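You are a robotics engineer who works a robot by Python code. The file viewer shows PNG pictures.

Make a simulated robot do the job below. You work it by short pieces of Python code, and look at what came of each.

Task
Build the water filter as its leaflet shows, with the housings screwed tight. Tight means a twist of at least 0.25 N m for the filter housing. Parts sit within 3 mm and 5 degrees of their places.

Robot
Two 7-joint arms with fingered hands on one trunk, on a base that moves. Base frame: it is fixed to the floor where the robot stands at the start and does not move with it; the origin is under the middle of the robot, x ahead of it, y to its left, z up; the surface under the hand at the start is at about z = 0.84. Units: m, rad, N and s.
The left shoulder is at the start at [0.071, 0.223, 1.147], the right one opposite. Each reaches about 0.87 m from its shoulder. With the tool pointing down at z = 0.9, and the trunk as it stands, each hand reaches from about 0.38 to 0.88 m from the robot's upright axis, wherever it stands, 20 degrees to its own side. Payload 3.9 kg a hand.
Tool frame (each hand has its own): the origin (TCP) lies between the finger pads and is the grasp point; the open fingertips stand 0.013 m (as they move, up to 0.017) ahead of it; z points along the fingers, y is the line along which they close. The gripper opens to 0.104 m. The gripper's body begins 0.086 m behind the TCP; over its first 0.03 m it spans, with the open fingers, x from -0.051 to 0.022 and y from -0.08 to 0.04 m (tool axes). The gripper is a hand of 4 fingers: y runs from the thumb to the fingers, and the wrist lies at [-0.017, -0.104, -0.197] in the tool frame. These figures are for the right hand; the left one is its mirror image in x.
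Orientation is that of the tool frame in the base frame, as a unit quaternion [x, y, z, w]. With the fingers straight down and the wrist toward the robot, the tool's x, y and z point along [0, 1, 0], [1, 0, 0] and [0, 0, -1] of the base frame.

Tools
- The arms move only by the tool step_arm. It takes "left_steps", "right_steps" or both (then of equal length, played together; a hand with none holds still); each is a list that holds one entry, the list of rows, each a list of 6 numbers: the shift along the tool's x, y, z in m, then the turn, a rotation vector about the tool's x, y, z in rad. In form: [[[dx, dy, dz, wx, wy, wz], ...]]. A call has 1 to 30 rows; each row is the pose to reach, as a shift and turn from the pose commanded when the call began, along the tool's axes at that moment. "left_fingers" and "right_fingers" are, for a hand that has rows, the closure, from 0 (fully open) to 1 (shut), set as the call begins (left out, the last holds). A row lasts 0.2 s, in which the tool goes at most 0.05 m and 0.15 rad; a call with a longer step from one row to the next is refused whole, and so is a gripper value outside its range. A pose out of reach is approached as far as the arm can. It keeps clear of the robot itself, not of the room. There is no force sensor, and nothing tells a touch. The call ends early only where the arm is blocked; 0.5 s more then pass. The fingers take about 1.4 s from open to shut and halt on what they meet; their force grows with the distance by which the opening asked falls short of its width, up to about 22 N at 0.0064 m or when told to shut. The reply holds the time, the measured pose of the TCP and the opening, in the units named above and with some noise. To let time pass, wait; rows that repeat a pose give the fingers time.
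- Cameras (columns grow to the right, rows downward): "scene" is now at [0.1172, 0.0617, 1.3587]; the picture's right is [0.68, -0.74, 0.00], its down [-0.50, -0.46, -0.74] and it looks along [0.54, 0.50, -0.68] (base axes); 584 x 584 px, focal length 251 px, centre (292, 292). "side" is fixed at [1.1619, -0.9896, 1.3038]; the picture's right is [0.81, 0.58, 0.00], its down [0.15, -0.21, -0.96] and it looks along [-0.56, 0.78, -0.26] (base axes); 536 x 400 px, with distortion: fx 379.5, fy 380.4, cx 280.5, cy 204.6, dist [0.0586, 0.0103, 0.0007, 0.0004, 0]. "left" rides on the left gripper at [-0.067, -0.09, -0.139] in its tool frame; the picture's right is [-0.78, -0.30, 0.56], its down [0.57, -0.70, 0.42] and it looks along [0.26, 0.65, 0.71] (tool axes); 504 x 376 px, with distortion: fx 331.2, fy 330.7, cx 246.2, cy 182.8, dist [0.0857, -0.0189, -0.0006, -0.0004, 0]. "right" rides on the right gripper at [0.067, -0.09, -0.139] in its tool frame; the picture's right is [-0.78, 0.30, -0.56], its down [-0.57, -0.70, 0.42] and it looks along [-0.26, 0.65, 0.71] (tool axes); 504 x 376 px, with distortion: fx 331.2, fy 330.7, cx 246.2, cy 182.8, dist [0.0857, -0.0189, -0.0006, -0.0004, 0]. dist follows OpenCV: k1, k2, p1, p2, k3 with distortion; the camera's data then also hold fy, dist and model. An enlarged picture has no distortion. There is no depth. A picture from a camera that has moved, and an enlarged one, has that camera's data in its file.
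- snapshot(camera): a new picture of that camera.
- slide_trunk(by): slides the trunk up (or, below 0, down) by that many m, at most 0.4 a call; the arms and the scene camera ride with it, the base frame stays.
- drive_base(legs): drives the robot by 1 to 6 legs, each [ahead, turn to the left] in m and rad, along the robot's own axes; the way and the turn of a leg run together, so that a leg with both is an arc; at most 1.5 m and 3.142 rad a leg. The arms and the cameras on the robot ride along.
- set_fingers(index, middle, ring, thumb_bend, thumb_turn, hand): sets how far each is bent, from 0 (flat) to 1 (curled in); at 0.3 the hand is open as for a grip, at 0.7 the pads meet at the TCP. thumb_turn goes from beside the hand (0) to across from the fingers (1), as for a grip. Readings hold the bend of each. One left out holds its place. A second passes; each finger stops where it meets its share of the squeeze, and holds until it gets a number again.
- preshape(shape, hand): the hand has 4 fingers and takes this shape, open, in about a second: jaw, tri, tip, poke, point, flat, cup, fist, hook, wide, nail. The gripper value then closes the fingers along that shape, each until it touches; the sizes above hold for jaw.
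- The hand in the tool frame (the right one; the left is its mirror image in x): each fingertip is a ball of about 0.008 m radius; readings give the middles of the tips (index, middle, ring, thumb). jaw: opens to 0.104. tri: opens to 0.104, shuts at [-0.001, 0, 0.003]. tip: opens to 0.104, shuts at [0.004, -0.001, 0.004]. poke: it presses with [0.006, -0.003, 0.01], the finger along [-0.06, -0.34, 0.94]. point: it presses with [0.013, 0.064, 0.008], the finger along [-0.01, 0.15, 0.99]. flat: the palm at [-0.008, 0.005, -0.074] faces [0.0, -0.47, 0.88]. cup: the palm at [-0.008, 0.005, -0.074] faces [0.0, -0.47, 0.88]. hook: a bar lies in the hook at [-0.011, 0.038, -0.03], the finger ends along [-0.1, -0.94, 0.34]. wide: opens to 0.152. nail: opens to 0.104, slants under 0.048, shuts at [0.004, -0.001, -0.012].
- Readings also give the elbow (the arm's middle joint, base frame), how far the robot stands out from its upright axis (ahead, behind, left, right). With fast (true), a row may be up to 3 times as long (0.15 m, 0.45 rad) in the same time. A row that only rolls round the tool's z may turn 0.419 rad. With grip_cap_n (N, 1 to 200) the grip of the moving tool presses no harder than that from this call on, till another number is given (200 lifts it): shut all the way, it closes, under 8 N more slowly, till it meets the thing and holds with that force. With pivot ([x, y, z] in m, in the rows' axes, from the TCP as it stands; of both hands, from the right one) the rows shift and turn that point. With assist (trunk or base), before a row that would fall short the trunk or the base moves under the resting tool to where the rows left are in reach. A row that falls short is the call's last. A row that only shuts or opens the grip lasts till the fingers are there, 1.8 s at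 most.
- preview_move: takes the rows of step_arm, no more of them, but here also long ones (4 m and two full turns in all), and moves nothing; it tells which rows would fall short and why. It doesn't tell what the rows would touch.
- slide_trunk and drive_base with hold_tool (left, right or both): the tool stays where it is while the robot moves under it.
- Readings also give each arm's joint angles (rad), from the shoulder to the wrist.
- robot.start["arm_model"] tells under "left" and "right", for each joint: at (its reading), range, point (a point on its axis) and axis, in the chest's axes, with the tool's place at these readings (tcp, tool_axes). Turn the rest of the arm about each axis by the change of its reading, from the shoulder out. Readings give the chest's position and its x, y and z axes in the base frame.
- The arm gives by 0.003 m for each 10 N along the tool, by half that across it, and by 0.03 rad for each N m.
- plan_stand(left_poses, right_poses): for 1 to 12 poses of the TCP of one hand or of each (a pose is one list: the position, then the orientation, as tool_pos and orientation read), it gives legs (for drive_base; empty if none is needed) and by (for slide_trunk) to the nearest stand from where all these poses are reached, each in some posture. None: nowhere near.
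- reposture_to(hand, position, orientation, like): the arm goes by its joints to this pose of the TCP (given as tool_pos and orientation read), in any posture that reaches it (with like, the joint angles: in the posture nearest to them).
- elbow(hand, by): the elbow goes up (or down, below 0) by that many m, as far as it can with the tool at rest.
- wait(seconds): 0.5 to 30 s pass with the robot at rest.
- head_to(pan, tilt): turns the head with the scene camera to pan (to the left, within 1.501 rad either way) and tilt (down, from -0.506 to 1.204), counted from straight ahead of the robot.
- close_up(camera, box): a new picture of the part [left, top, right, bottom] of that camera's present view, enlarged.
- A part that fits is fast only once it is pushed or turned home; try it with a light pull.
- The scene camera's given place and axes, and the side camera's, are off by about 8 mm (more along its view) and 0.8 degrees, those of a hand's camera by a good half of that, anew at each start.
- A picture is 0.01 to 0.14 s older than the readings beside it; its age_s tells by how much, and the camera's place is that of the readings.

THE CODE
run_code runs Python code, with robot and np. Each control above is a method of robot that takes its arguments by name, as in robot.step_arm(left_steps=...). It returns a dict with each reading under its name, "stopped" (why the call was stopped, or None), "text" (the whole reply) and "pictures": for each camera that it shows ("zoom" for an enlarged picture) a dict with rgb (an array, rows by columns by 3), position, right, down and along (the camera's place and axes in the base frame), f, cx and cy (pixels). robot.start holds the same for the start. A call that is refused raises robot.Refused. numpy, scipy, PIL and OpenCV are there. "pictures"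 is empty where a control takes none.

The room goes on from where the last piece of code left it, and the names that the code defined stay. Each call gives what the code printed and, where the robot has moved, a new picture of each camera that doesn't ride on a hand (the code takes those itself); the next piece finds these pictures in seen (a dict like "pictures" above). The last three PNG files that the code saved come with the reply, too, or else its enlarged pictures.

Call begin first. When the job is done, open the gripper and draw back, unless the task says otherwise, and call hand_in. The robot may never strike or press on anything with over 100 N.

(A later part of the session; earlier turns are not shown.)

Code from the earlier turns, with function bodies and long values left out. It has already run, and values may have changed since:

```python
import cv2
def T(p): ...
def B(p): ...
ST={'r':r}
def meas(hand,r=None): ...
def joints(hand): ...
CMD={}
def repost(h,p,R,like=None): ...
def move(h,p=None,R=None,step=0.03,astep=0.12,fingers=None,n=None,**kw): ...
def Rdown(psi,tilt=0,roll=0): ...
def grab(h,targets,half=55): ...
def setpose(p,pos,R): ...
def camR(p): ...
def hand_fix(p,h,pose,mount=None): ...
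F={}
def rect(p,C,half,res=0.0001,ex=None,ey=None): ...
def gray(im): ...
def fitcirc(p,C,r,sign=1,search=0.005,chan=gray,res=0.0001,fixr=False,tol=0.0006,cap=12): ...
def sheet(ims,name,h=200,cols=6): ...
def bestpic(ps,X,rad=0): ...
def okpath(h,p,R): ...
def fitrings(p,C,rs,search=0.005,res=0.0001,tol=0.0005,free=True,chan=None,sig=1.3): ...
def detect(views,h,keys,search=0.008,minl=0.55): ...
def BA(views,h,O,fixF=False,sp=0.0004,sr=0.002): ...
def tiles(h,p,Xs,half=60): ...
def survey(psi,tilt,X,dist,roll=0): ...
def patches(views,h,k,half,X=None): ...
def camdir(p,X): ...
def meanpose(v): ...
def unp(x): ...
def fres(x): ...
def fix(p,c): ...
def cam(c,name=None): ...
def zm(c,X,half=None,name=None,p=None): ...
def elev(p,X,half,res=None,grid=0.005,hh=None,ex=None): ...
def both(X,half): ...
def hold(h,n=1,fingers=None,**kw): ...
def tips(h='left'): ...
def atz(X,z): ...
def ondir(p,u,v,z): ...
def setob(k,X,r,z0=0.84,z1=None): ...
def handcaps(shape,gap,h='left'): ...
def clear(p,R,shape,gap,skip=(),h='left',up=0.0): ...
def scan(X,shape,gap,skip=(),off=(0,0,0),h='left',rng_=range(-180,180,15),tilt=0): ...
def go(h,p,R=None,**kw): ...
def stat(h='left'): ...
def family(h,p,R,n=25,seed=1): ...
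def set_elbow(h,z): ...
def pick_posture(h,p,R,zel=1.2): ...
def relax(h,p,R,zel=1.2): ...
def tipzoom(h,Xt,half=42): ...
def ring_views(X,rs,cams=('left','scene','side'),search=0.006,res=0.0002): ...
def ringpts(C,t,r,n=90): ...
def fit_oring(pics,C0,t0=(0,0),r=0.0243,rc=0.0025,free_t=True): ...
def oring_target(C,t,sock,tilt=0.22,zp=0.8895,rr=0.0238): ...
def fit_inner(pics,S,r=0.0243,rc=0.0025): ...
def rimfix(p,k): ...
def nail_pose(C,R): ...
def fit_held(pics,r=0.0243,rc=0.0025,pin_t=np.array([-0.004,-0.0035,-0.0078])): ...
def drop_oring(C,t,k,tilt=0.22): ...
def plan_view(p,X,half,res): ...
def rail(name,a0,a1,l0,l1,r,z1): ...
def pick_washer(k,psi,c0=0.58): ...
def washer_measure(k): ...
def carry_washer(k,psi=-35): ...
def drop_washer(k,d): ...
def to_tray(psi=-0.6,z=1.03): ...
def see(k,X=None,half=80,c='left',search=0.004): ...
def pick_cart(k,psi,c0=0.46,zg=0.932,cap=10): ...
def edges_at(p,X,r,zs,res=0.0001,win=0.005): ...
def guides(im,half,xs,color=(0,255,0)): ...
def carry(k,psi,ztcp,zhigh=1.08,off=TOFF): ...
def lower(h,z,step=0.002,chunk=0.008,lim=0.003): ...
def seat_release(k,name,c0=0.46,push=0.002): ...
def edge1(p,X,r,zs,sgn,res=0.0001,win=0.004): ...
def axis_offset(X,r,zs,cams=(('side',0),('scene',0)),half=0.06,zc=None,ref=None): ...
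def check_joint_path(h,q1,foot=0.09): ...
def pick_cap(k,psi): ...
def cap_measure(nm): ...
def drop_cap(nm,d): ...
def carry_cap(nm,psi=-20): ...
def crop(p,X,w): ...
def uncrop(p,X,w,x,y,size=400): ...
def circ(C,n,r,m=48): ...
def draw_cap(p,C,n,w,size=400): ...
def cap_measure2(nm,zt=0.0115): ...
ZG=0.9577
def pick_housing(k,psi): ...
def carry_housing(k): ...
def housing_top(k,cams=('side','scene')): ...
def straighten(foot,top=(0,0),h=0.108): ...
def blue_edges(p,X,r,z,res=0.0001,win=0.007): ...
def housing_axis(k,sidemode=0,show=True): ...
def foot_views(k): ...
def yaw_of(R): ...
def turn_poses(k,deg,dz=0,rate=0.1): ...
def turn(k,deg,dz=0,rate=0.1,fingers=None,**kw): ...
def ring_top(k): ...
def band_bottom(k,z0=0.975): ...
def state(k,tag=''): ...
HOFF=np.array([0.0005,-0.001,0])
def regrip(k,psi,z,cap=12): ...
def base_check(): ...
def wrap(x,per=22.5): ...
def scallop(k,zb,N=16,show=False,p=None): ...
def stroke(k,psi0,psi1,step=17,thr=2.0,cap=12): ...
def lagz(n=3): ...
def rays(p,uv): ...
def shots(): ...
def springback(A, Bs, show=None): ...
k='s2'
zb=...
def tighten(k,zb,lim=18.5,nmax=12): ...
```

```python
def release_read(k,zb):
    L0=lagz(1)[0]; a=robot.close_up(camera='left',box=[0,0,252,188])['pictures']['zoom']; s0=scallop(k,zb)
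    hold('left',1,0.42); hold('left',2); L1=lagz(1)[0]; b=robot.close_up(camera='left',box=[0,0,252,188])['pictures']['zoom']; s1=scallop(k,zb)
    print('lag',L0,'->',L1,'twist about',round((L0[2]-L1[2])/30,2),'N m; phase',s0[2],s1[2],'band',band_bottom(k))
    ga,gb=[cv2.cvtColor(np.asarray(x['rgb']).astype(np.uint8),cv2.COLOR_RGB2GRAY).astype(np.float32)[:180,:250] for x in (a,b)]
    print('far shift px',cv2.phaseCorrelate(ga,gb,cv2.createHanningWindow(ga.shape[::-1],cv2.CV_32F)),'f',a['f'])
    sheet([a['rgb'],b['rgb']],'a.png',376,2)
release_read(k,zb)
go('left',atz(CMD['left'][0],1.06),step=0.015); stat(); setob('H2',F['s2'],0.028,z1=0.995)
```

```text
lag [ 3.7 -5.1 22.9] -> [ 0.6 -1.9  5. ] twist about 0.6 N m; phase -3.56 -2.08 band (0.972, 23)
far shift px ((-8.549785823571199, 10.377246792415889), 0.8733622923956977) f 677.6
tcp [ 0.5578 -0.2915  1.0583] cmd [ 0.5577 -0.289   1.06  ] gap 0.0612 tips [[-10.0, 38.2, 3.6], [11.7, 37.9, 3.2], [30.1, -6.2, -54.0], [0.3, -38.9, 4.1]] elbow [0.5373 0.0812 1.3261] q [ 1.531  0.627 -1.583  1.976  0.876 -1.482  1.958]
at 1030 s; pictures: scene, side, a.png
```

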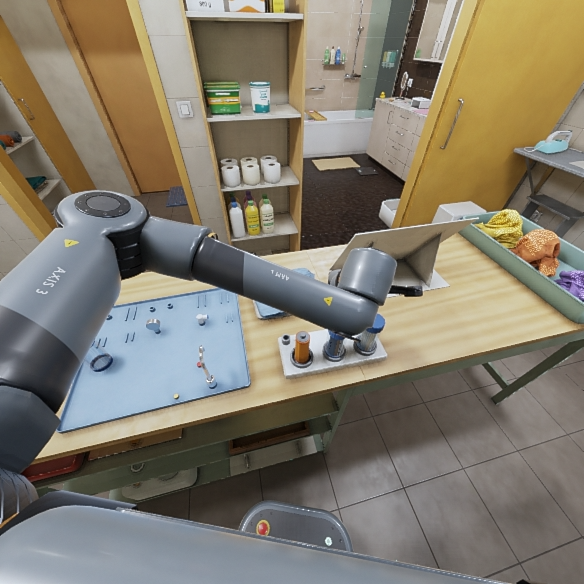

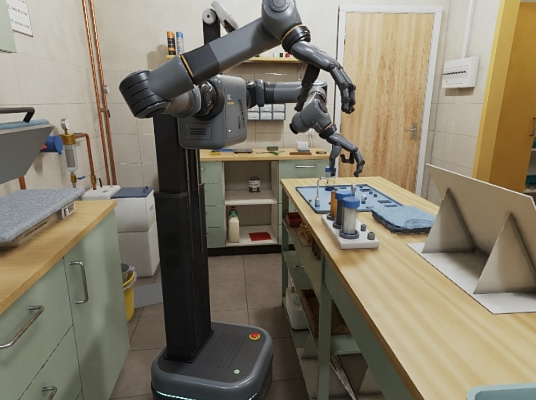

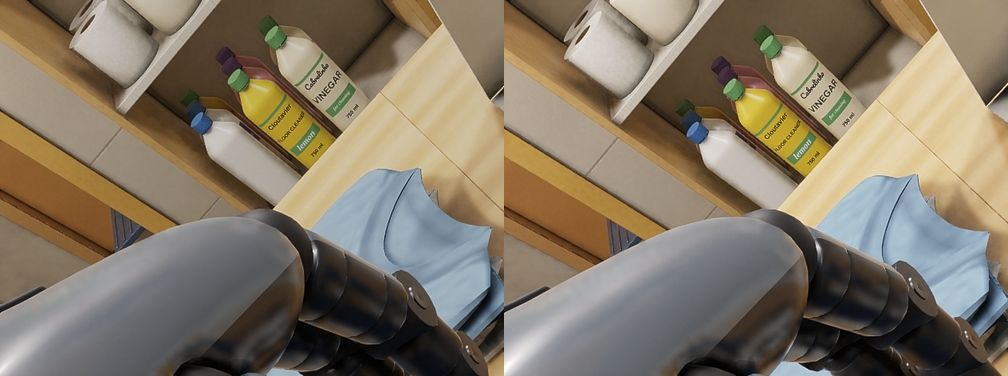

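```python
go('left',B([0.64,-0.16,1.07]),Rdown(-0.6),step=0.025); set_elbow('left',1.2)
to_tray(-0.5,1.05); stat()
go('left',B([0.70,0.16,1.04]),Rdown(-0.35)); set_elbow('left',1.18); stat()
print(T(F['h3']),scan(atz(F['h3'],ZG),'tri',0.07,skip=('h3',),rng_=range(-75,46,15)))
```

```text
tcp [ 0.6993 -0.0522  1.0494] cmd [ 0.7  -0.05  1.05] gap 0.0612 tips [[-10.0, 38.2, 3.6], [11.7, 37.9, 3.2], [30.1, -6.2, -54.0], [0.3, -38.9, 4.1]] elbow [0.4459 0.3229 1.2224] q [ 0.543  1.196 -0.71   2.129  0.747 -1.147  0.913]
tcp [0.7009 0.1573 1.0391] cmd [0.7  0.16 1.04] gap 0.0612 tips [[-10.0, 38.2, 3.6], [11.7, 37.9, 3.2], [30.1, -6.2, -54.0], [0.3, -38.9, 4.1]] elbow [0.3514 0.3928 1.3977] q [ 1.089  1.977 -1.63   2.232  0.864 -0.476  1.056]
[0.695  0.36   0.9648] [(-75, 0.0972, 'gauge'), (-60, 0.0989, 'gauge'), (-45, 0.0989, 'gauge'), (-30, 0.1015, 'gauge'), (-15, 0.1073, 'gauge'), (0, 0.1158, 'gauge'), (15, 0.1259, 'gauge'), (30, 0.1366, 'gauge'), (45, 0.134, 'gauge')]
at 1040 s; pictures: scene, side
```

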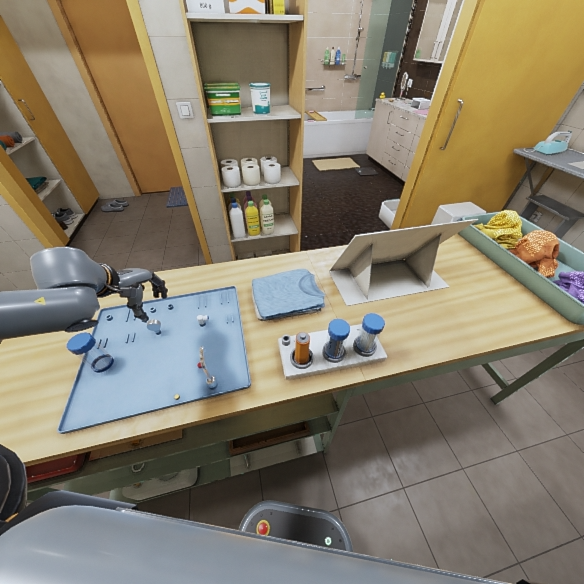

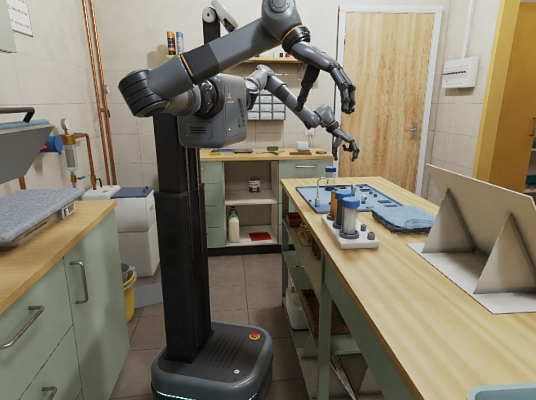

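```python
go('left',B([0.72,0.16,1.09]),Rdown(-0.35)); stat()
p,R=B([0.72,0.20,1.09]),Rdown(-0.3)
el,q=pick_posture('left',p,R,1.18); print(el,q); check_joint_path('left',q,0.02)
```

```text
tcp [0.7205 0.1575 1.088 ] cmd [0.72 0.16 1.09] gap 0.061 tips [[-10.0, 38.2, 3.6], [11.7, 37.9, 3.2], [30.1, -6.2, -54.0], [0.3, -38.9, 4.1]] elbow [0.348  0.3911 1.4022] q [ 1.168  1.997 -1.524  2.211  1.168 -0.583  0.826]
[ 0.4521 -0.0327  1.183 ] [ 1.1527 -0.1883  1.3297  1.9104 -0.5451 -1.7412 -1.0525]
foot min [ 0.7201 -0.1219  1.0681] max [0.8062 0.2652 1.6808] max tilt 86.6
at 1041 s; pictures: scene, side
```

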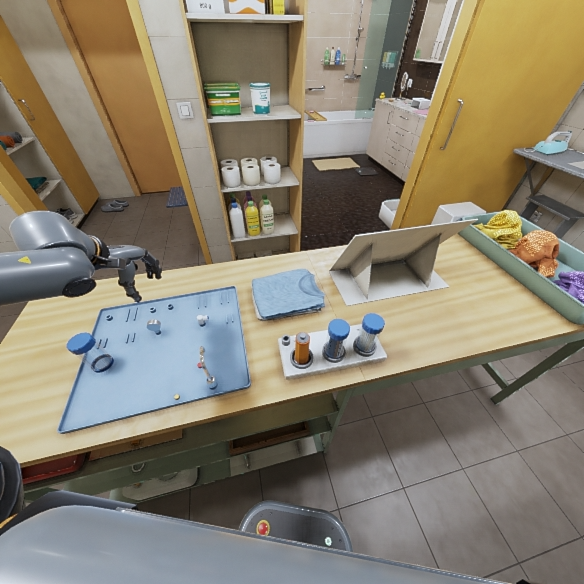

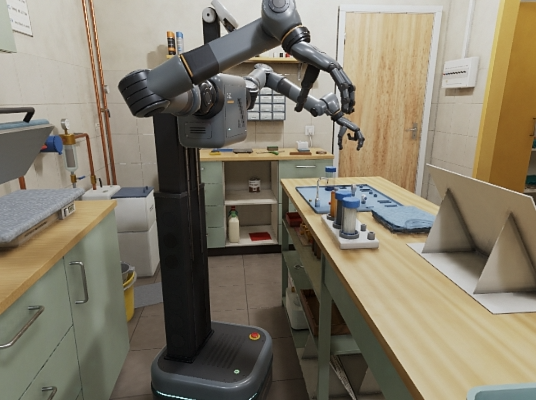

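```python
fam=[(el,q) for el,q in family('left',p,R,40) if 0.7<q[1]<1.7 and abs(q[2])<1.4 and q[4]>0]
for el,q in fam: print(el.round(3),q.round(2))
el,q=min(fam,key=lambda x:abs(x[0][2]-1.2)); check_joint_path('left',q,0.02)
```

```text
[0.341 0.308 1.091] [ 0.03  0.71  0.37  2.09  0.73 -1.58  0.16]
[0.339 0.314 1.094] [ 0.02  0.73  0.36  2.09  0.74 -1.57  0.18]
[0.338 0.32  1.099] [ 0.    0.76  0.36  2.09  0.76 -1.55  0.19]
[0.334 0.335 1.111] [-0.03  0.82  0.34  2.1   0.8  -1.5   0.23]
[0.333 0.337 1.113] [-0.03  0.83  0.34  2.1   0.81 -1.5   0.24]
[0.333 0.34  1.115] [-0.04  0.84  0.34  2.1   0.82 -1.49  0.25]
[0.331 0.345 1.12 ] [-0.05  0.86  0.33  2.1   0.83 -1.47  0.26]
[0.33  0.351 1.127] [-0.07  0.89  0.33  2.1   0.85 -1.45  0.28]
[0.327 0.361 1.139] [-0.1   0.94  0.32  2.1   0.88 -1.41  0.31]
[0.327 0.362 1.139] [-0.1   0.95  0.32  2.1   0.88 -1.41  0.31]
[0.327 0.363 1.141] [-0.1   0.95  0.32  2.1   0.89 -1.4   0.31]
[0.327 0.363 1.141] [-0.1   0.95  0.32  2.1   0.89 -1.4   0.32]
[0.327 0.364 1.142] [-0.1   0.96  0.32  2.1   0.89 -1.4   0.32]
[0.325 0.37  1.151] [-0.12  0.99  0.31  2.1   0.91 -1.37  0.34]
[0.325 0.373 1.155] [-0.13  1.01  0.31  2.11  0.92 -1.36  0.35]
[0.324 0.376 1.158] [-0.14  1.03  0.31  2.11  0.93 -1.34  0.36]
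[0.324 0.377 1.16 ] [-0.14  1.03  0.31  2.11  0.93 -1.34  0.36]
[0.323 0.381 1.167] [-0.16  1.06  0.3   2.11  0.95 -1.32  0.37]
[0.322 0.385 1.173] [-0.17  1.08  0.3   2.11  0.96 -1.3   0.39]
[0.322 0.386 1.174] [-0.17  1.09  0.3   2.11  0.96 -1.3   0.39]
[0.32  0.394 1.191] [-0.21  1.15  0.3   2.11  1.   -1.24  0.42]
[0.318 0.404 1.215] [-0.26  1.24  0.29  2.11  1.04 -1.17  0.46]
[0.317 0.414 1.25 ] [-0.34  1.36  0.3   2.11  1.09 -1.06  0.52]
[0.317 0.414 1.253] [-0.35  1.37  0.31  2.11  1.1  -1.05  0.52]
[0.317 0.416 1.265] [-0.38  1.41  0.31  2.11  1.12 -1.02  0.54]
[0.317 0.417 1.273] [-0.4   1.44  0.32  2.11  1.13 -0.99  0.55]
[0.317 0.418 1.286] [-0.44  1.48  0.33  2.1   1.15 -0.95  0.57]
[0.318 0.418 1.305] [-0.51  1.55  0.37  2.1   1.17 -0.89  0.6 ]
[0.318 0.418 1.305] [-0.51  1.55  0.37  2.1   1.17 -0.89  0.6 ]
[0.319 0.417 1.32 ] [-0.58  1.6   0.4   2.1   1.19 -0.85  0.62]
[0.32  0.415 1.342] [-0.7   1.66  0.48  2.09  1.22 -0.78  0.65]
[0.321 0.413 1.352] [-0.78  1.7   0.54  2.09  1.23 -0.75  0.67]
foot min [0.72   0.0454 1.061 ] max [0.7294 0.2    1.0732] max tilt 5.8
at 1041 s; pictures: none, as the robot has not moved
```

```python
def relax_out(p,R,zel=1.17):
    fam=[(el,q) for el,q in family('left',p,R,40) if 0.7<q[1]<1.7 and abs(q[2])<1.4 and q[4]>0]
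    el,q=min(fam,key=lambda x:abs(x[0][2]-zel)); print(el,q); check_joint_path('left',q,0.02); return repost('left',p,R,q)
relax_out(p,R,1.16); stat()
pick_housing('h3',-15)
```

```text
[0.3239 0.3767 1.1596] [-0.1434  1.0311  0.3062  2.1057  0.9315 -1.3409  0.3584]
foot min [0.7201 0.0275 1.0645] max [0.7337 0.2    1.083 ] max tilt 6.9
tcp [0.7191 0.2005 1.0908] cmd [0.72 0.2  1.09] gap 0.061 tips [[-10.0, 38.2, 3.6], [11.7, 37.9, 3.2], [30.1, -6.2, -54.0], [0.3, -38.9, 4.1]] elbow [0.321  0.3763 1.1596] q [-0.147  1.026  0.309  2.107  0.929 -1.335  0.356]
tcp [0.6947 0.3586 0.9899] cmd [0.6949 0.3595 0.99  ] gap 0.0707 tips [[-11.4, 42.0, 3.7], [11.6, 42.7, 4.1], [30.1, -6.2, -54.0], [-0.7, -44.3, 3.2]] elbow [0.2501 0.3764 1.1361] q [-0.387  0.867  0.518  1.852  1.031 -1.134 -0.089]
top [-0.0004  0.002   0.    ] [0.0258] 0.2
tcp [0.6958 0.3602 0.9586] cmd [0.6946 0.3611 0.9577] gap 0.0707 tips [[-11.4, 42.0, 3.7], [11.6, 42.7, 4.1], [30.1, -6.2, -54.0], [-0.7, -44.3, 3.2]] elbow [0.248  0.3744 1.1255] q [-0.379  0.834  0.469  1.805  1.004 -1.075 -0.122]
tcp [0.6936 0.3601 0.9574] cmd [0.6946 0.3611 0.9577] gap 0.0485 tips [[-9.6, 31.4, 5.1], [11.0, 31.3, 4.4], [30.4, -4.7, -63.8], [-0.3, -35.5, 4.0]] elbow [0.248  0.3744 1.1255] q [-0.379  0.834  0.468  1.805  1.004 -1.075 -0.122]
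tcp [0.6952 0.3609 0.9782] cmd [0.6946 0.3611 0.9777] gap 0.0483 tips [[-9.6, 31.4, 5.1], [11.0, 31.3, 4.4], [30.4, -4.7, -63.8], [1.3, -34.6, 3.1]] elbow [0.2473 0.3762 1.1304] q [-0.386  0.855  0.503  1.834  1.023 -1.114 -0.105]
at 1054 s; pictures: scene, side, a.png
```

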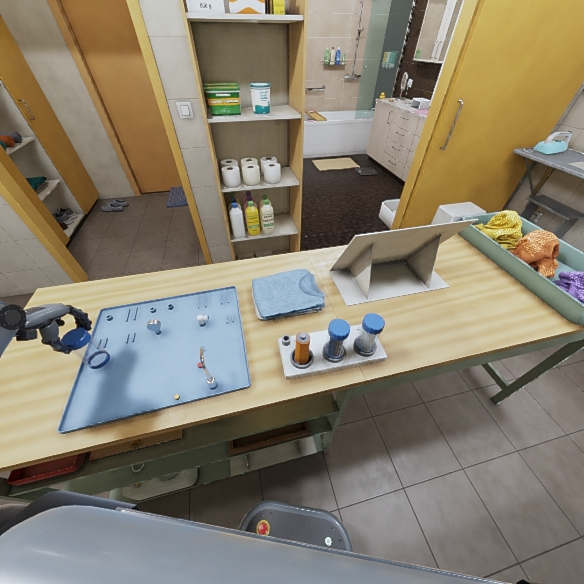

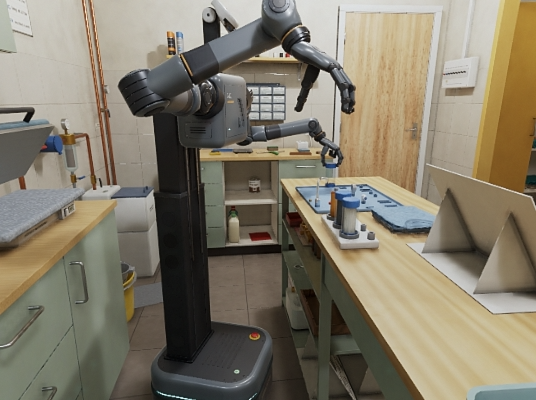

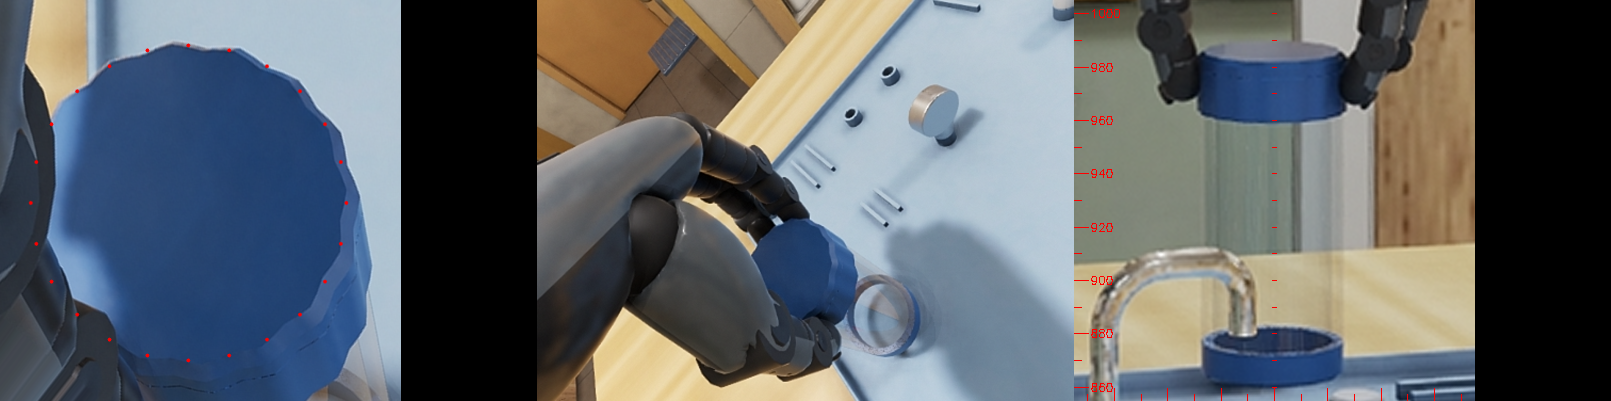

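```python
k='s3'
go('left',B([0.70,0.34,1.04]),step=0.02); go('left',B([0.72,0.14,1.118]),Rdown(-0.5),step=0.025); stat()
if ST['r']['left_elbow'][2]>1.26: set_elbow('left',1.22)
go('left',B([0.68,-0.08,1.118]),Rdown(-1.3),step=0.025)
R=Rdown(np.radians(-95)); P=F[k]-R@np.array([0.0005,-0.001,0])
go('left',atz(P,1.118),R,step=0.025); go('left',atz(P,1.108),R,step=0.01); hold('left',2); stat()
s_,ims=housing_axis(k); sheet(ims+housing_top(k),'a.png',401,4)
```

```text
tcp [0.7208 0.1411 1.1192] cmd [0.72  0.14  1.118] gap 0.0483 tips [[-9.6, 31.4, 5.1], [11.0, 31.3, 4.4], [29.3, -4.0, -63.9], [0.2, -35.1, 2.9]] elbow [0.3597 0.3681 1.1736] q [ 0.009  1.087  0.215  2.119  1.051 -1.374  0.288]
tcp [ 0.5608 -0.1943  1.1074] cmd [ 0.5604 -0.1945  1.108 ] gap 0.0473 tips [[-9.6, 31.4, 5.1], [11.1, 31.1, 5.2], [29.3, -4.0, -63.9], [-0.5, -35.4, 3.3]] elbow [0.4824 0.2124 1.159 ] q [ 0.689  0.747 -0.546  2.136  1.258 -1.414 -0.12 ]
side edges mm -2.4 -3.6
scene edges mm -0.4 0.0
foot offset mm [-2.8  1.2]
top by hand cam [-0.0009  0.0006  0.    ] 0.175
at 1063 s; pictures: scene, side, a.png
```

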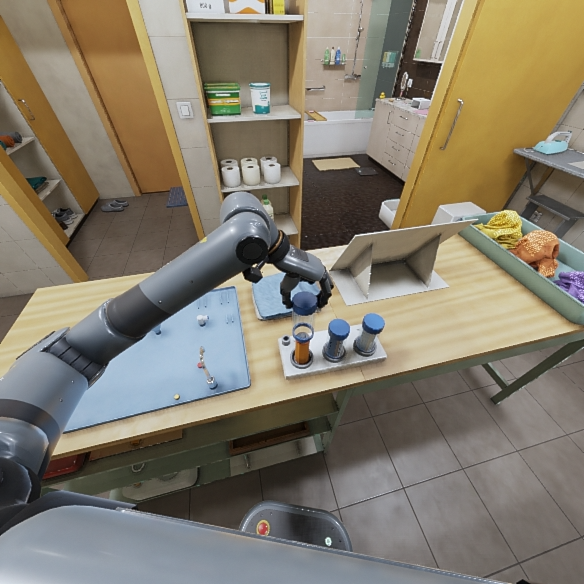

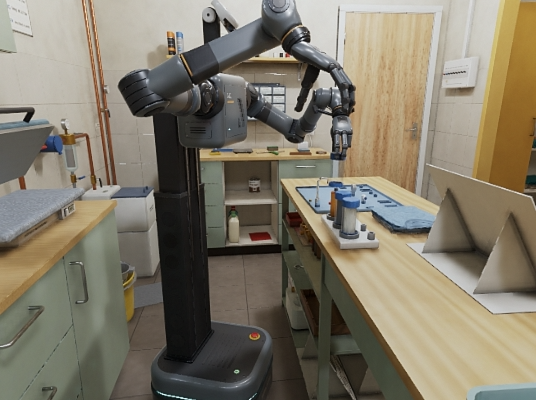

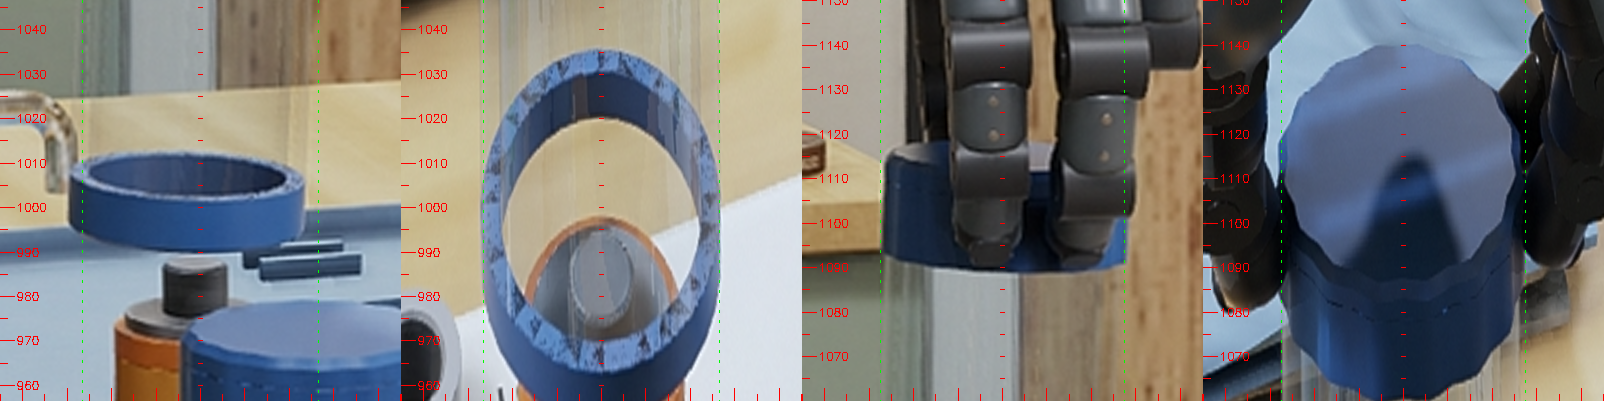

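```python
straighten((-0.0024,0.001),(0.0006,0.0006))
s_,ims=housing_axis(k)
lower('left',1.07,step=0.004,chunk=0.013); hold('left',1); stat()
Y=atz(F[k],0.965); sheet(ims+[guides(elev(zm(c,Y),Y,0.045),0.045,[-0.0265,0.0265]) for c in ('side','scene')],'a.png',401,4)
```

```text
side edges mm 0.2 -1.1
scene edges mm 0.1 0.2
foot offset mm [-0.5  0. ]
  z 1.095 lag -1.2 tipz [  5.1   5.2 -63.9   3.1]
  z 1.082 lag 0.2 tipz [  5.1   5.2 -63.9   3.1]
  z 1.07 lag -0.4 tipz [  5.1   5.2 -63.9   3.1]
tcp [ 0.5593 -0.196   1.0697] cmd [ 0.5598 -0.1951  1.07  ] gap 0.0469 tips [[-9.6, 31.4, 5.1], [11.1, 31.1, 5.2], [29.3, -4.0, -63.9], [-0.4, -34.6, 3.1]] elbow [0.4711 0.2203 1.1449] q [ 0.63   0.745 -0.606  2.133  1.173 -1.346 -0.155]
at 1068 s; pictures: scene, side, a.png
```

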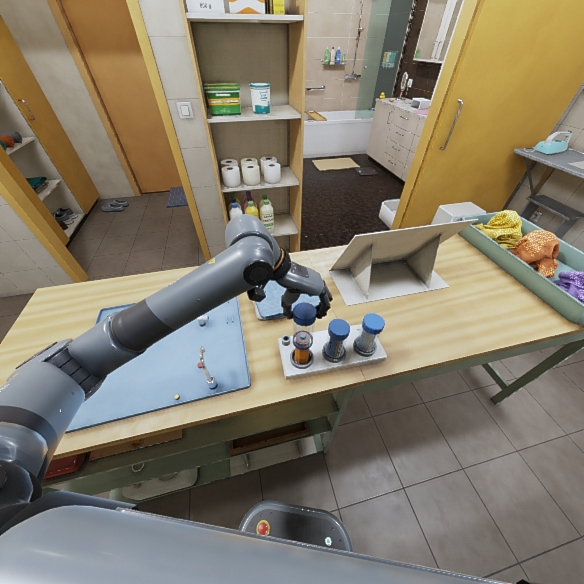

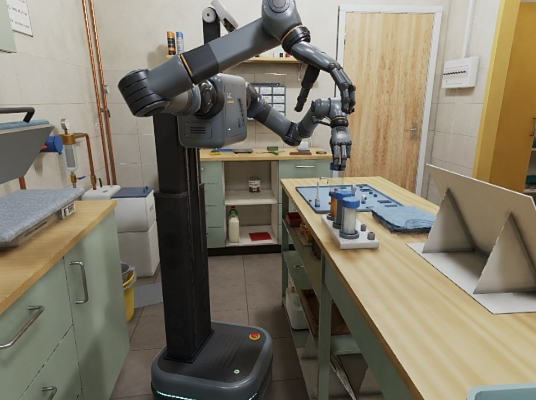

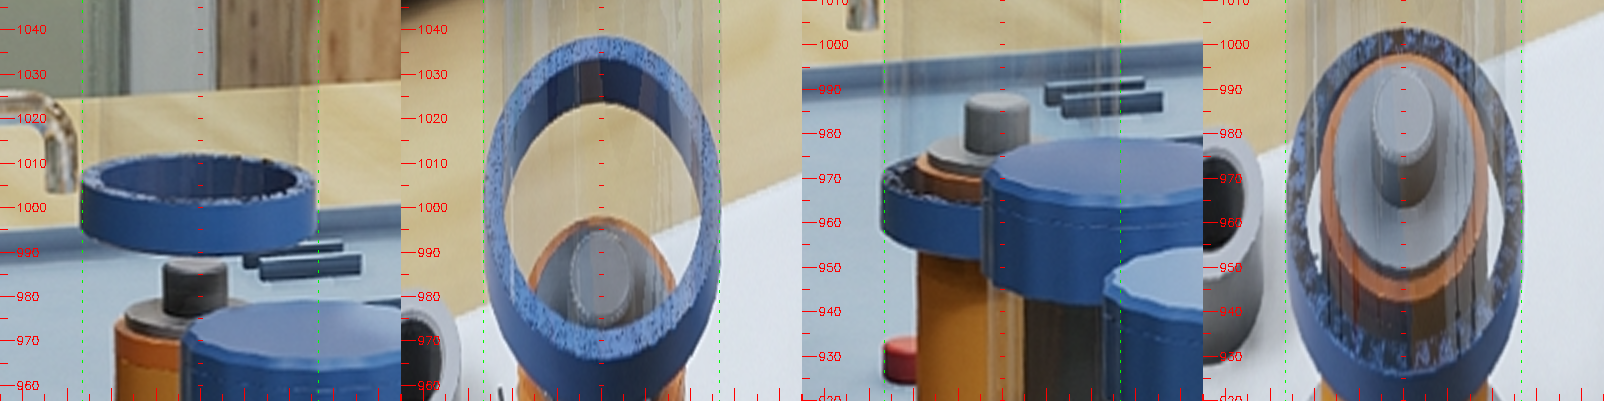

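```python
lower('left',0.9995,step=0.008,chunk=0.036); hold('left',1); stat()
sheet(foot_views(k)+housing_top(k),'a.png',401,4)
```

```text
z 1.034 lag -0.6 tipz [  5.1   3.6 -63.9   3.1]
  z 0.9995 lag 0.2 tipz [  5.1   3.6 -63.9   3.1]
tcp [ 0.5597 -0.1958  1.    ] cmd [ 0.5598 -0.1951  0.9995] gap 0.0474 tips [[-9.6, 31.4, 5.1], [11.3, 31.4, 3.6], [29.3, -4.0, -63.9], [-0.4, -34.6, 3.1]] elbow [0.4509 0.2283 1.1234] q [ 0.534  0.724 -0.698  2.068  1.063 -1.22  -0.234]
top by hand cam [ 0.0007 -0.0011  0.    ] 0.2
at 1070 s; pictures: scene, side, a.png
```

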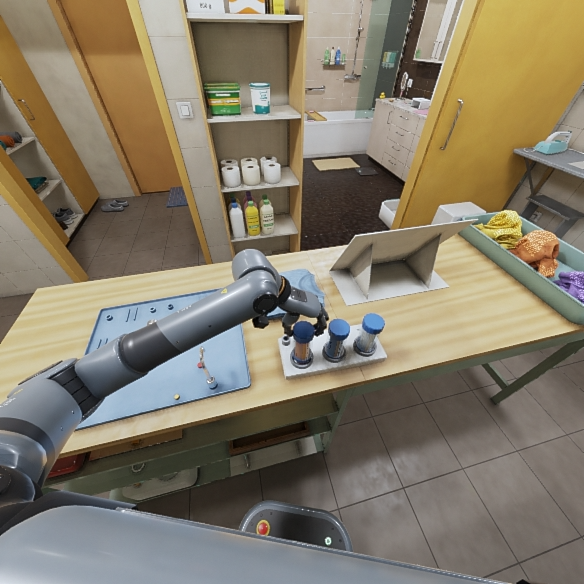

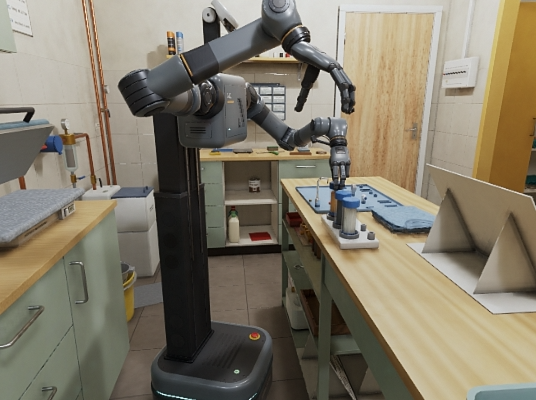

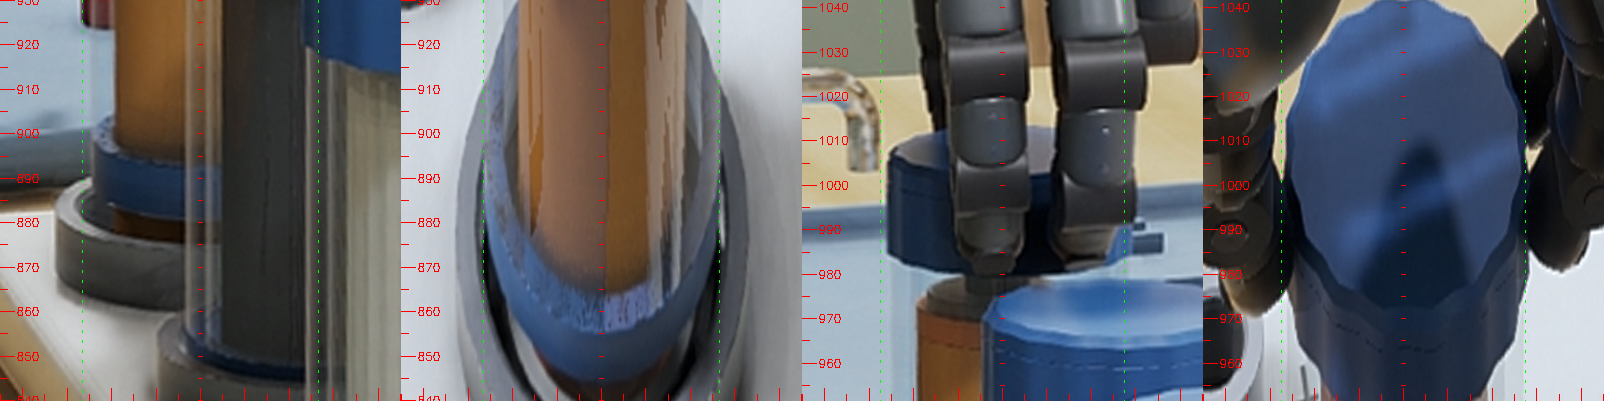

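```python
straighten((0.0018,-0.0007),(0.0008,-0.0008)); stat()
sheet(foot_views(k)+housing_top(k),'a.png',401,4)
```

```text
tcp [ 0.5596 -0.1947  1.0001] cmd [ 0.559  -0.1943  0.9995] gap 0.0474 tips [[-9.6, 31.4, 5.1], [11.3, 31.4, 3.6], [29.3, -4.0, -63.9], [-0.4, -34.6, 3.1]] elbow [0.451  0.2268 1.1205] q [ 0.534  0.726 -0.695  2.068  1.073 -1.223 -0.236]
top by hand cam [ 0.0003 -0.0003  0.    ] 0.20833333333333334
at 1071 s; pictures: scene, side, a.png
```

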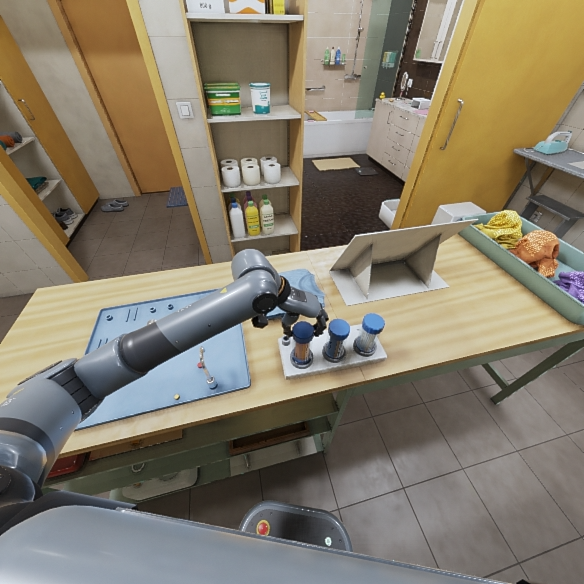

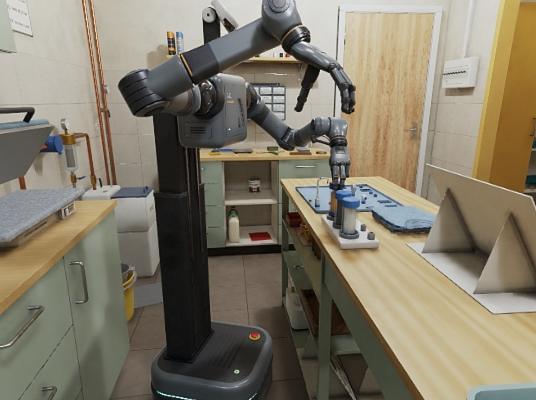

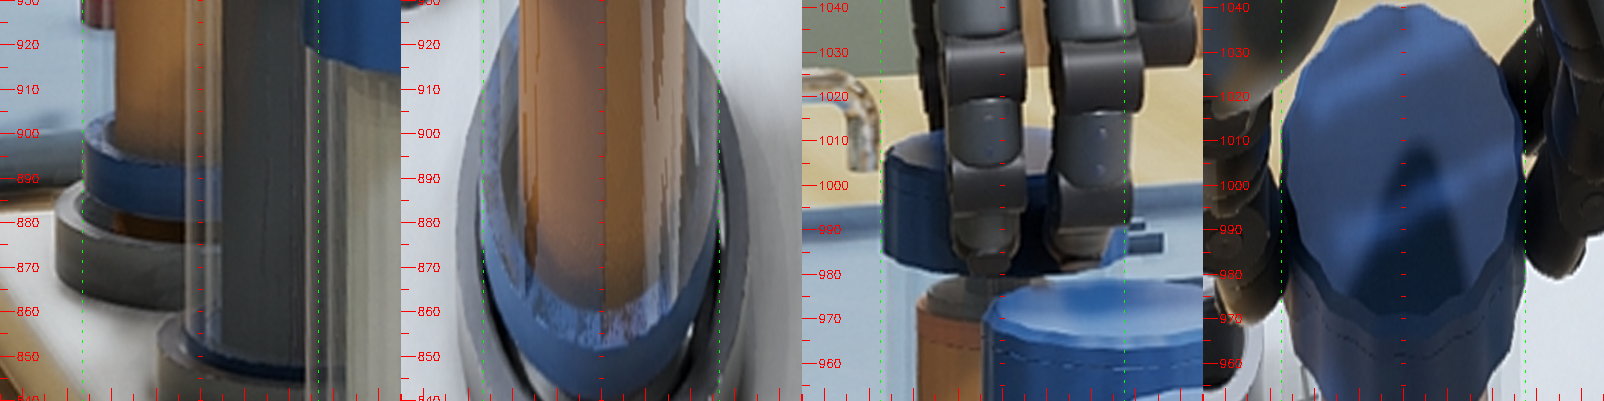

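```python
move('left',CMD['left'][0]+B([-0.0003,-0.0005,0]),n=1)
print([(d,clear(atz(F[k],0.985)-Rdown(np.radians(d))@HOFF,Rdown(np.radians(d)),'tri',0.061,skip=('orange','cap3','post3'))) for d in range(-150,31,20)])
lower('left',0.9935,step=0.0015,chunk=0.003); lower('left',0.991,step=0.001,chunk=0.0015,lim=0.002); hold('left',1); state(k)
v1=foot_views(k)
if abs(meas('left')[0][2]-CMD['left'][0][2])<0.0017:
    move('left',CMD['left'][0]-[0,0,0.001],step=0.001); turn(k,-45,-0.001); hold('left',1); state(k)
sheet(v1+foot_views(k),'a.png',401,4)
```

```text
[(-150, (0.0263, 'H2')), (-130, (0.016, 'H2')), (-110, (0.0065, 'H2')), (-90, (0.0095, 'H2')), (-70, (0.0117, 'H2')), (-50, (0.0209, 'H2')), (-30, (0.0356, 'H2')), (-10, (0.0508, 'H2')), (10, (0.0565, 'H2')), (30, (0.0418, 'H2'))]
  z 0.9965 lag -1.0 tipz [  5.1   3.6 -63.9   3.1]
  z 0.9935 lag -0.8 tipz [  3.7   3.6 -63.9   3.1]
  z 0.992 lag 0.4 tipz [  3.7   3.6 -63.9   2.7]
  z 0.991 lag 1.2 tipz [  3.7   3.6 -63.9   2.7]
 yaw -95.0 lag mrad [-0. -1.  3.] pos lag [-0.2 -0.3  1.2] z 0.991 band (0.9786, 12) gap 0.0466 tipx [-9.8 11.3  1. ]
 yaw -140.0 lag mrad [-7. -1. -4.] pos lag [-0.8 -0.1  3.5] z 0.989 band (0.9785, 6) gap 0.0472 tipx [-10.2  11.3   0.1]
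at 1078 s; pictures: scene, side, a.png
```

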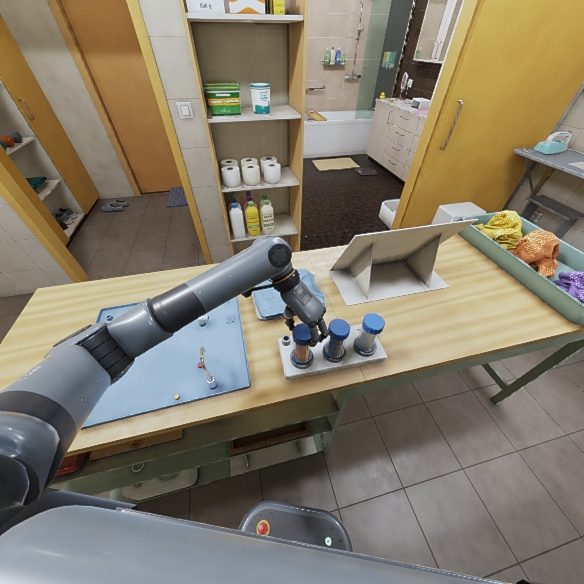

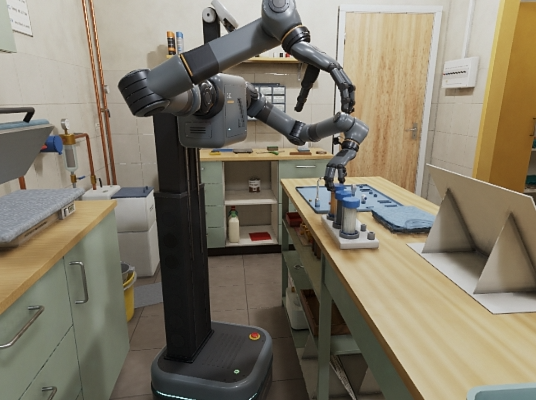

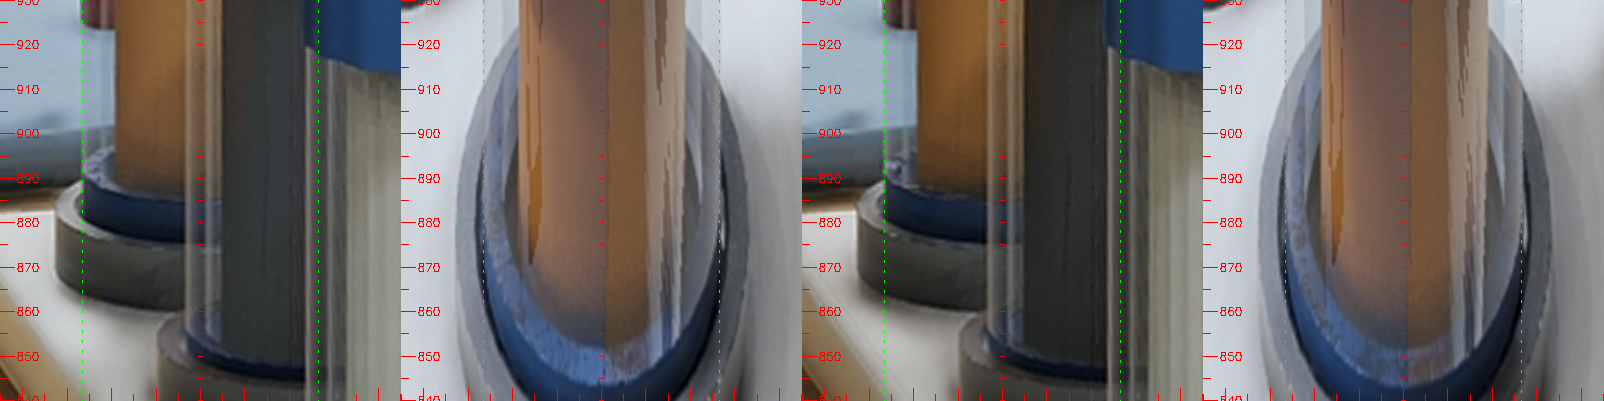

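```python
move('left',CMD['left'][0]+[0,0,0.001],n=1)
for i in range(3):
    hit,ph0,zb=stroke(k,25,-145); print(T(ST['r']['left_elbow']),joints('left'))
    if hit: break
state(k); stat()
sheet(foot_views(k)+housing_top(k),'a.png',401,4)
```

```text
stroke start band (0.9778, 21) phase -8.99
[(8, -0.1, -3), (-9, 0.3, 2), (-26, 0.1, 2), (-43, -0.3, 2), (-60, -0.5, 2), (-77, -0.4, -4), (-94, -0.5, 0), (-111, -0.7, 0), (-128, 0.2, -4), (-145, -0.2, -3)]
[0.482  0.1567 1.1431] [ 0.752  0.559 -0.674  1.679  1.539 -1.621 -1.154]
stroke start band (0.9768, 20) phase 0.86
[(8, 0.9, -3), (-9, 0.7, 0), (-26, 0.8, -3), (-43, 0.1, 2), (-60, -0.0, 3), (-77, -0.2, -2), (-94, 0.8, -2), (-111, 0.8, -2), (-128, 0.4, -4), (-145, 0.7, 1)]
[0.4808 0.1573 1.1392] [ 0.747  0.559 -0.672  1.677  1.543 -1.618 -1.159]
stroke start band (0.9758, 20) phase -10.6
[(8, 1.1, -3), (-9, 1.5, 2), (-26, 1.7, -1), (-43, 1.8, -4), (-60, 1.2, 0), (-77, 1.0, -3), (-94, 1.8, -4), (-111, 2.5, -2), (-128, 2.8, 0), (-145, 2.5, -1)]
[0.4789 0.1559 1.1405] [ 0.738  0.548 -0.663  1.677  1.525 -1.628 -1.159]
 yaw -145.0 lag mrad [ 3. -0. -1.] pos lag [-0.9 -0.8  0.2] z 0.9874 band None gap 0.047 tipx [-9.6 10.6 -0.7]
tcp [ 0.5589 -0.1945  0.9876] cmd [ 0.5598 -0.1937  0.9874] gap 0.047 tips [[-9.6, 31.4, 4.2], [10.6, 29.7, 3.7], [29.5, -5.0, -64.1], [-0.7, -35.8, 2.6]] elbow [0.4789 0.1559 1.1405] q [ 0.738  0.548 -0.663  1.677  1.525 -1.628 -1.159]
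top by hand cam [-0.0003 -0.0011  0.    ] 0.21666666666666667
at 1137 s; pictures: scene, side, a.png
```

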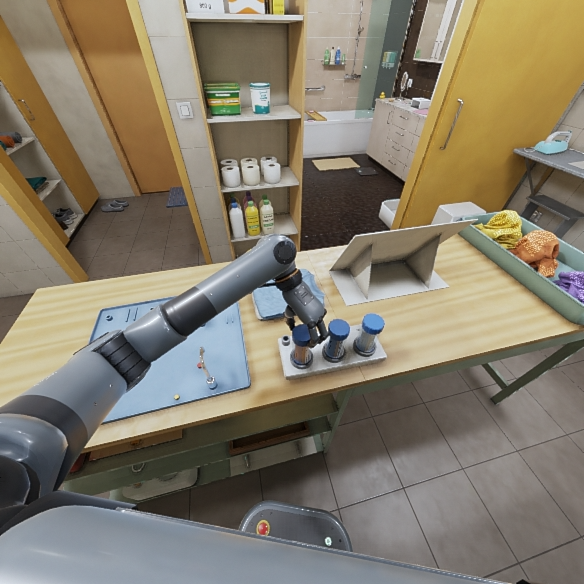

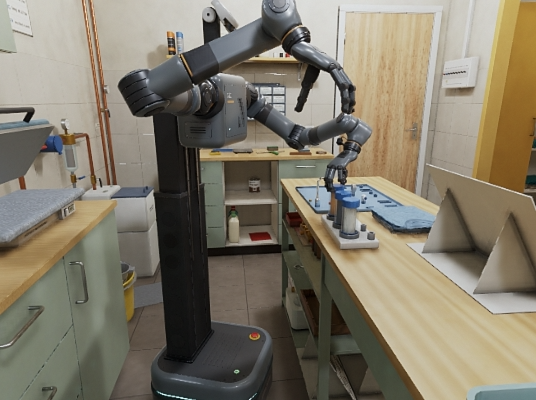

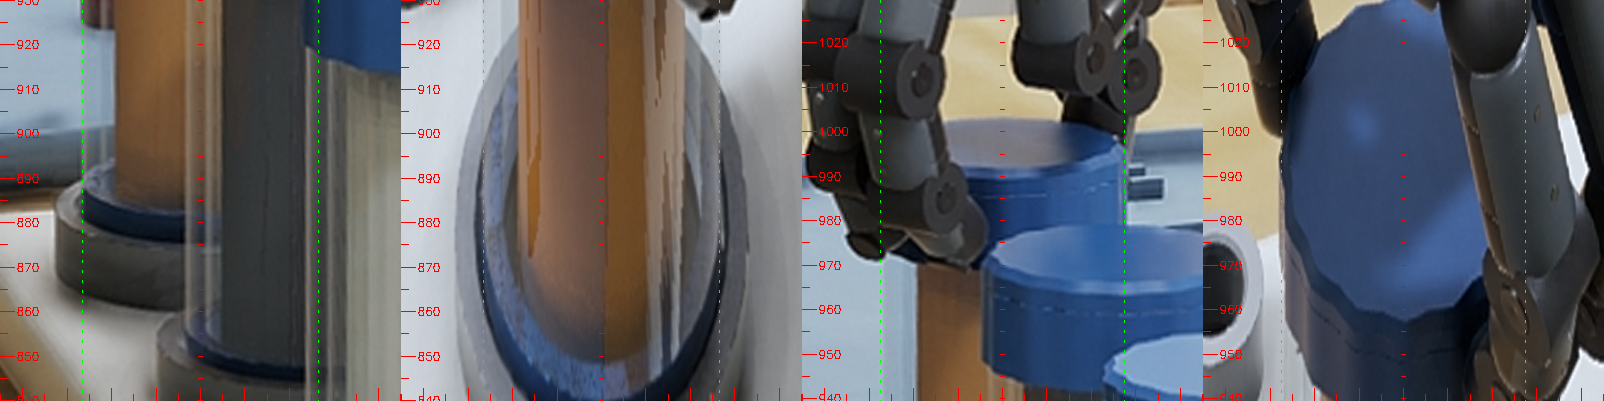

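```python
for i in range(4):
    hit,ph0,zb=stroke(k,25,-145)
    if hit: break
state(k); stat()
sheet(foot_views(k)+housing_top(k),'a.png',401,4)
```

```text
stroke start band (0.9752, 20) phase 1.66
[(8, 0.6, 0), (-9, 0.2, 0), (-26, -0.0, -1), (-43, -0.3, 4), (-60, -0.3, 3), (-77, 0.8, 2), (-94, -0.2, 1), (-111, 0.3, -2), (-128, 1.0, -2), (-145, -0.3, 3)]
stroke start band (0.974, 20) phase -10.73
[(8, 0.6, -3), (-9, 0.5, 0), (-26, 0.7, -1), (-43, 0.6, 2), (-60, 0.6, 0), (-77, 0.8, 0), (-94, 0.7, -4), (-111, 0.8, -2), (-128, 1.1, 4), (-145, 2.1, -1)]
stroke start band (0.9733, 20) phase 1.08
[(8, -0.2, 4), (-9, -0.1, 2), (-26, 0.1, 0), (-43, -0.1, 0), (-60, -0.3, 0), (-77, -0.2, -2), (-94, -0.1, 3), (-111, -0.1, -2), (-128, -0.2, 0), (-145, 1.8, 5)]
stroke start band (0.9722, 20) phase -8.78
[(8, 3.7, 6)]
resistance
 yaw 8.0 lag mrad [-1. -3.  6.] pos lag [-0.6 -0.7 -0.2] z 0.9846 band (0.9721, 21) gap 0.0484 tipx [-9.4 10.7 -2.3]
 yaw 8.0 lag mrad [-1. -3.  6.] pos lag [-0.6 -0.7 -0.2] z 0.9846 band (0.9721, 20) gap 0.0484 tipx [-9.4 10.7 -2.3]
tcp [ 0.5614 -0.1947  0.9844] cmd [ 0.562  -0.1939  0.9846] gap 0.0484 tips [[-9.4, 32.3, 4.4], [10.7, 31.2, 3.8], [29.7, -4.9, -64.0], [-2.3, -34.2, 3.2]] elbow [0.3417 0.1016 1.0338] q [ 0.326  0.106 -0.803  1.869 -0.347 -1.874  1.283]
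top by hand cam [0.002  0.0005 0.    ] 0.175
at 1204 s; pictures: scene, side, a.png
```

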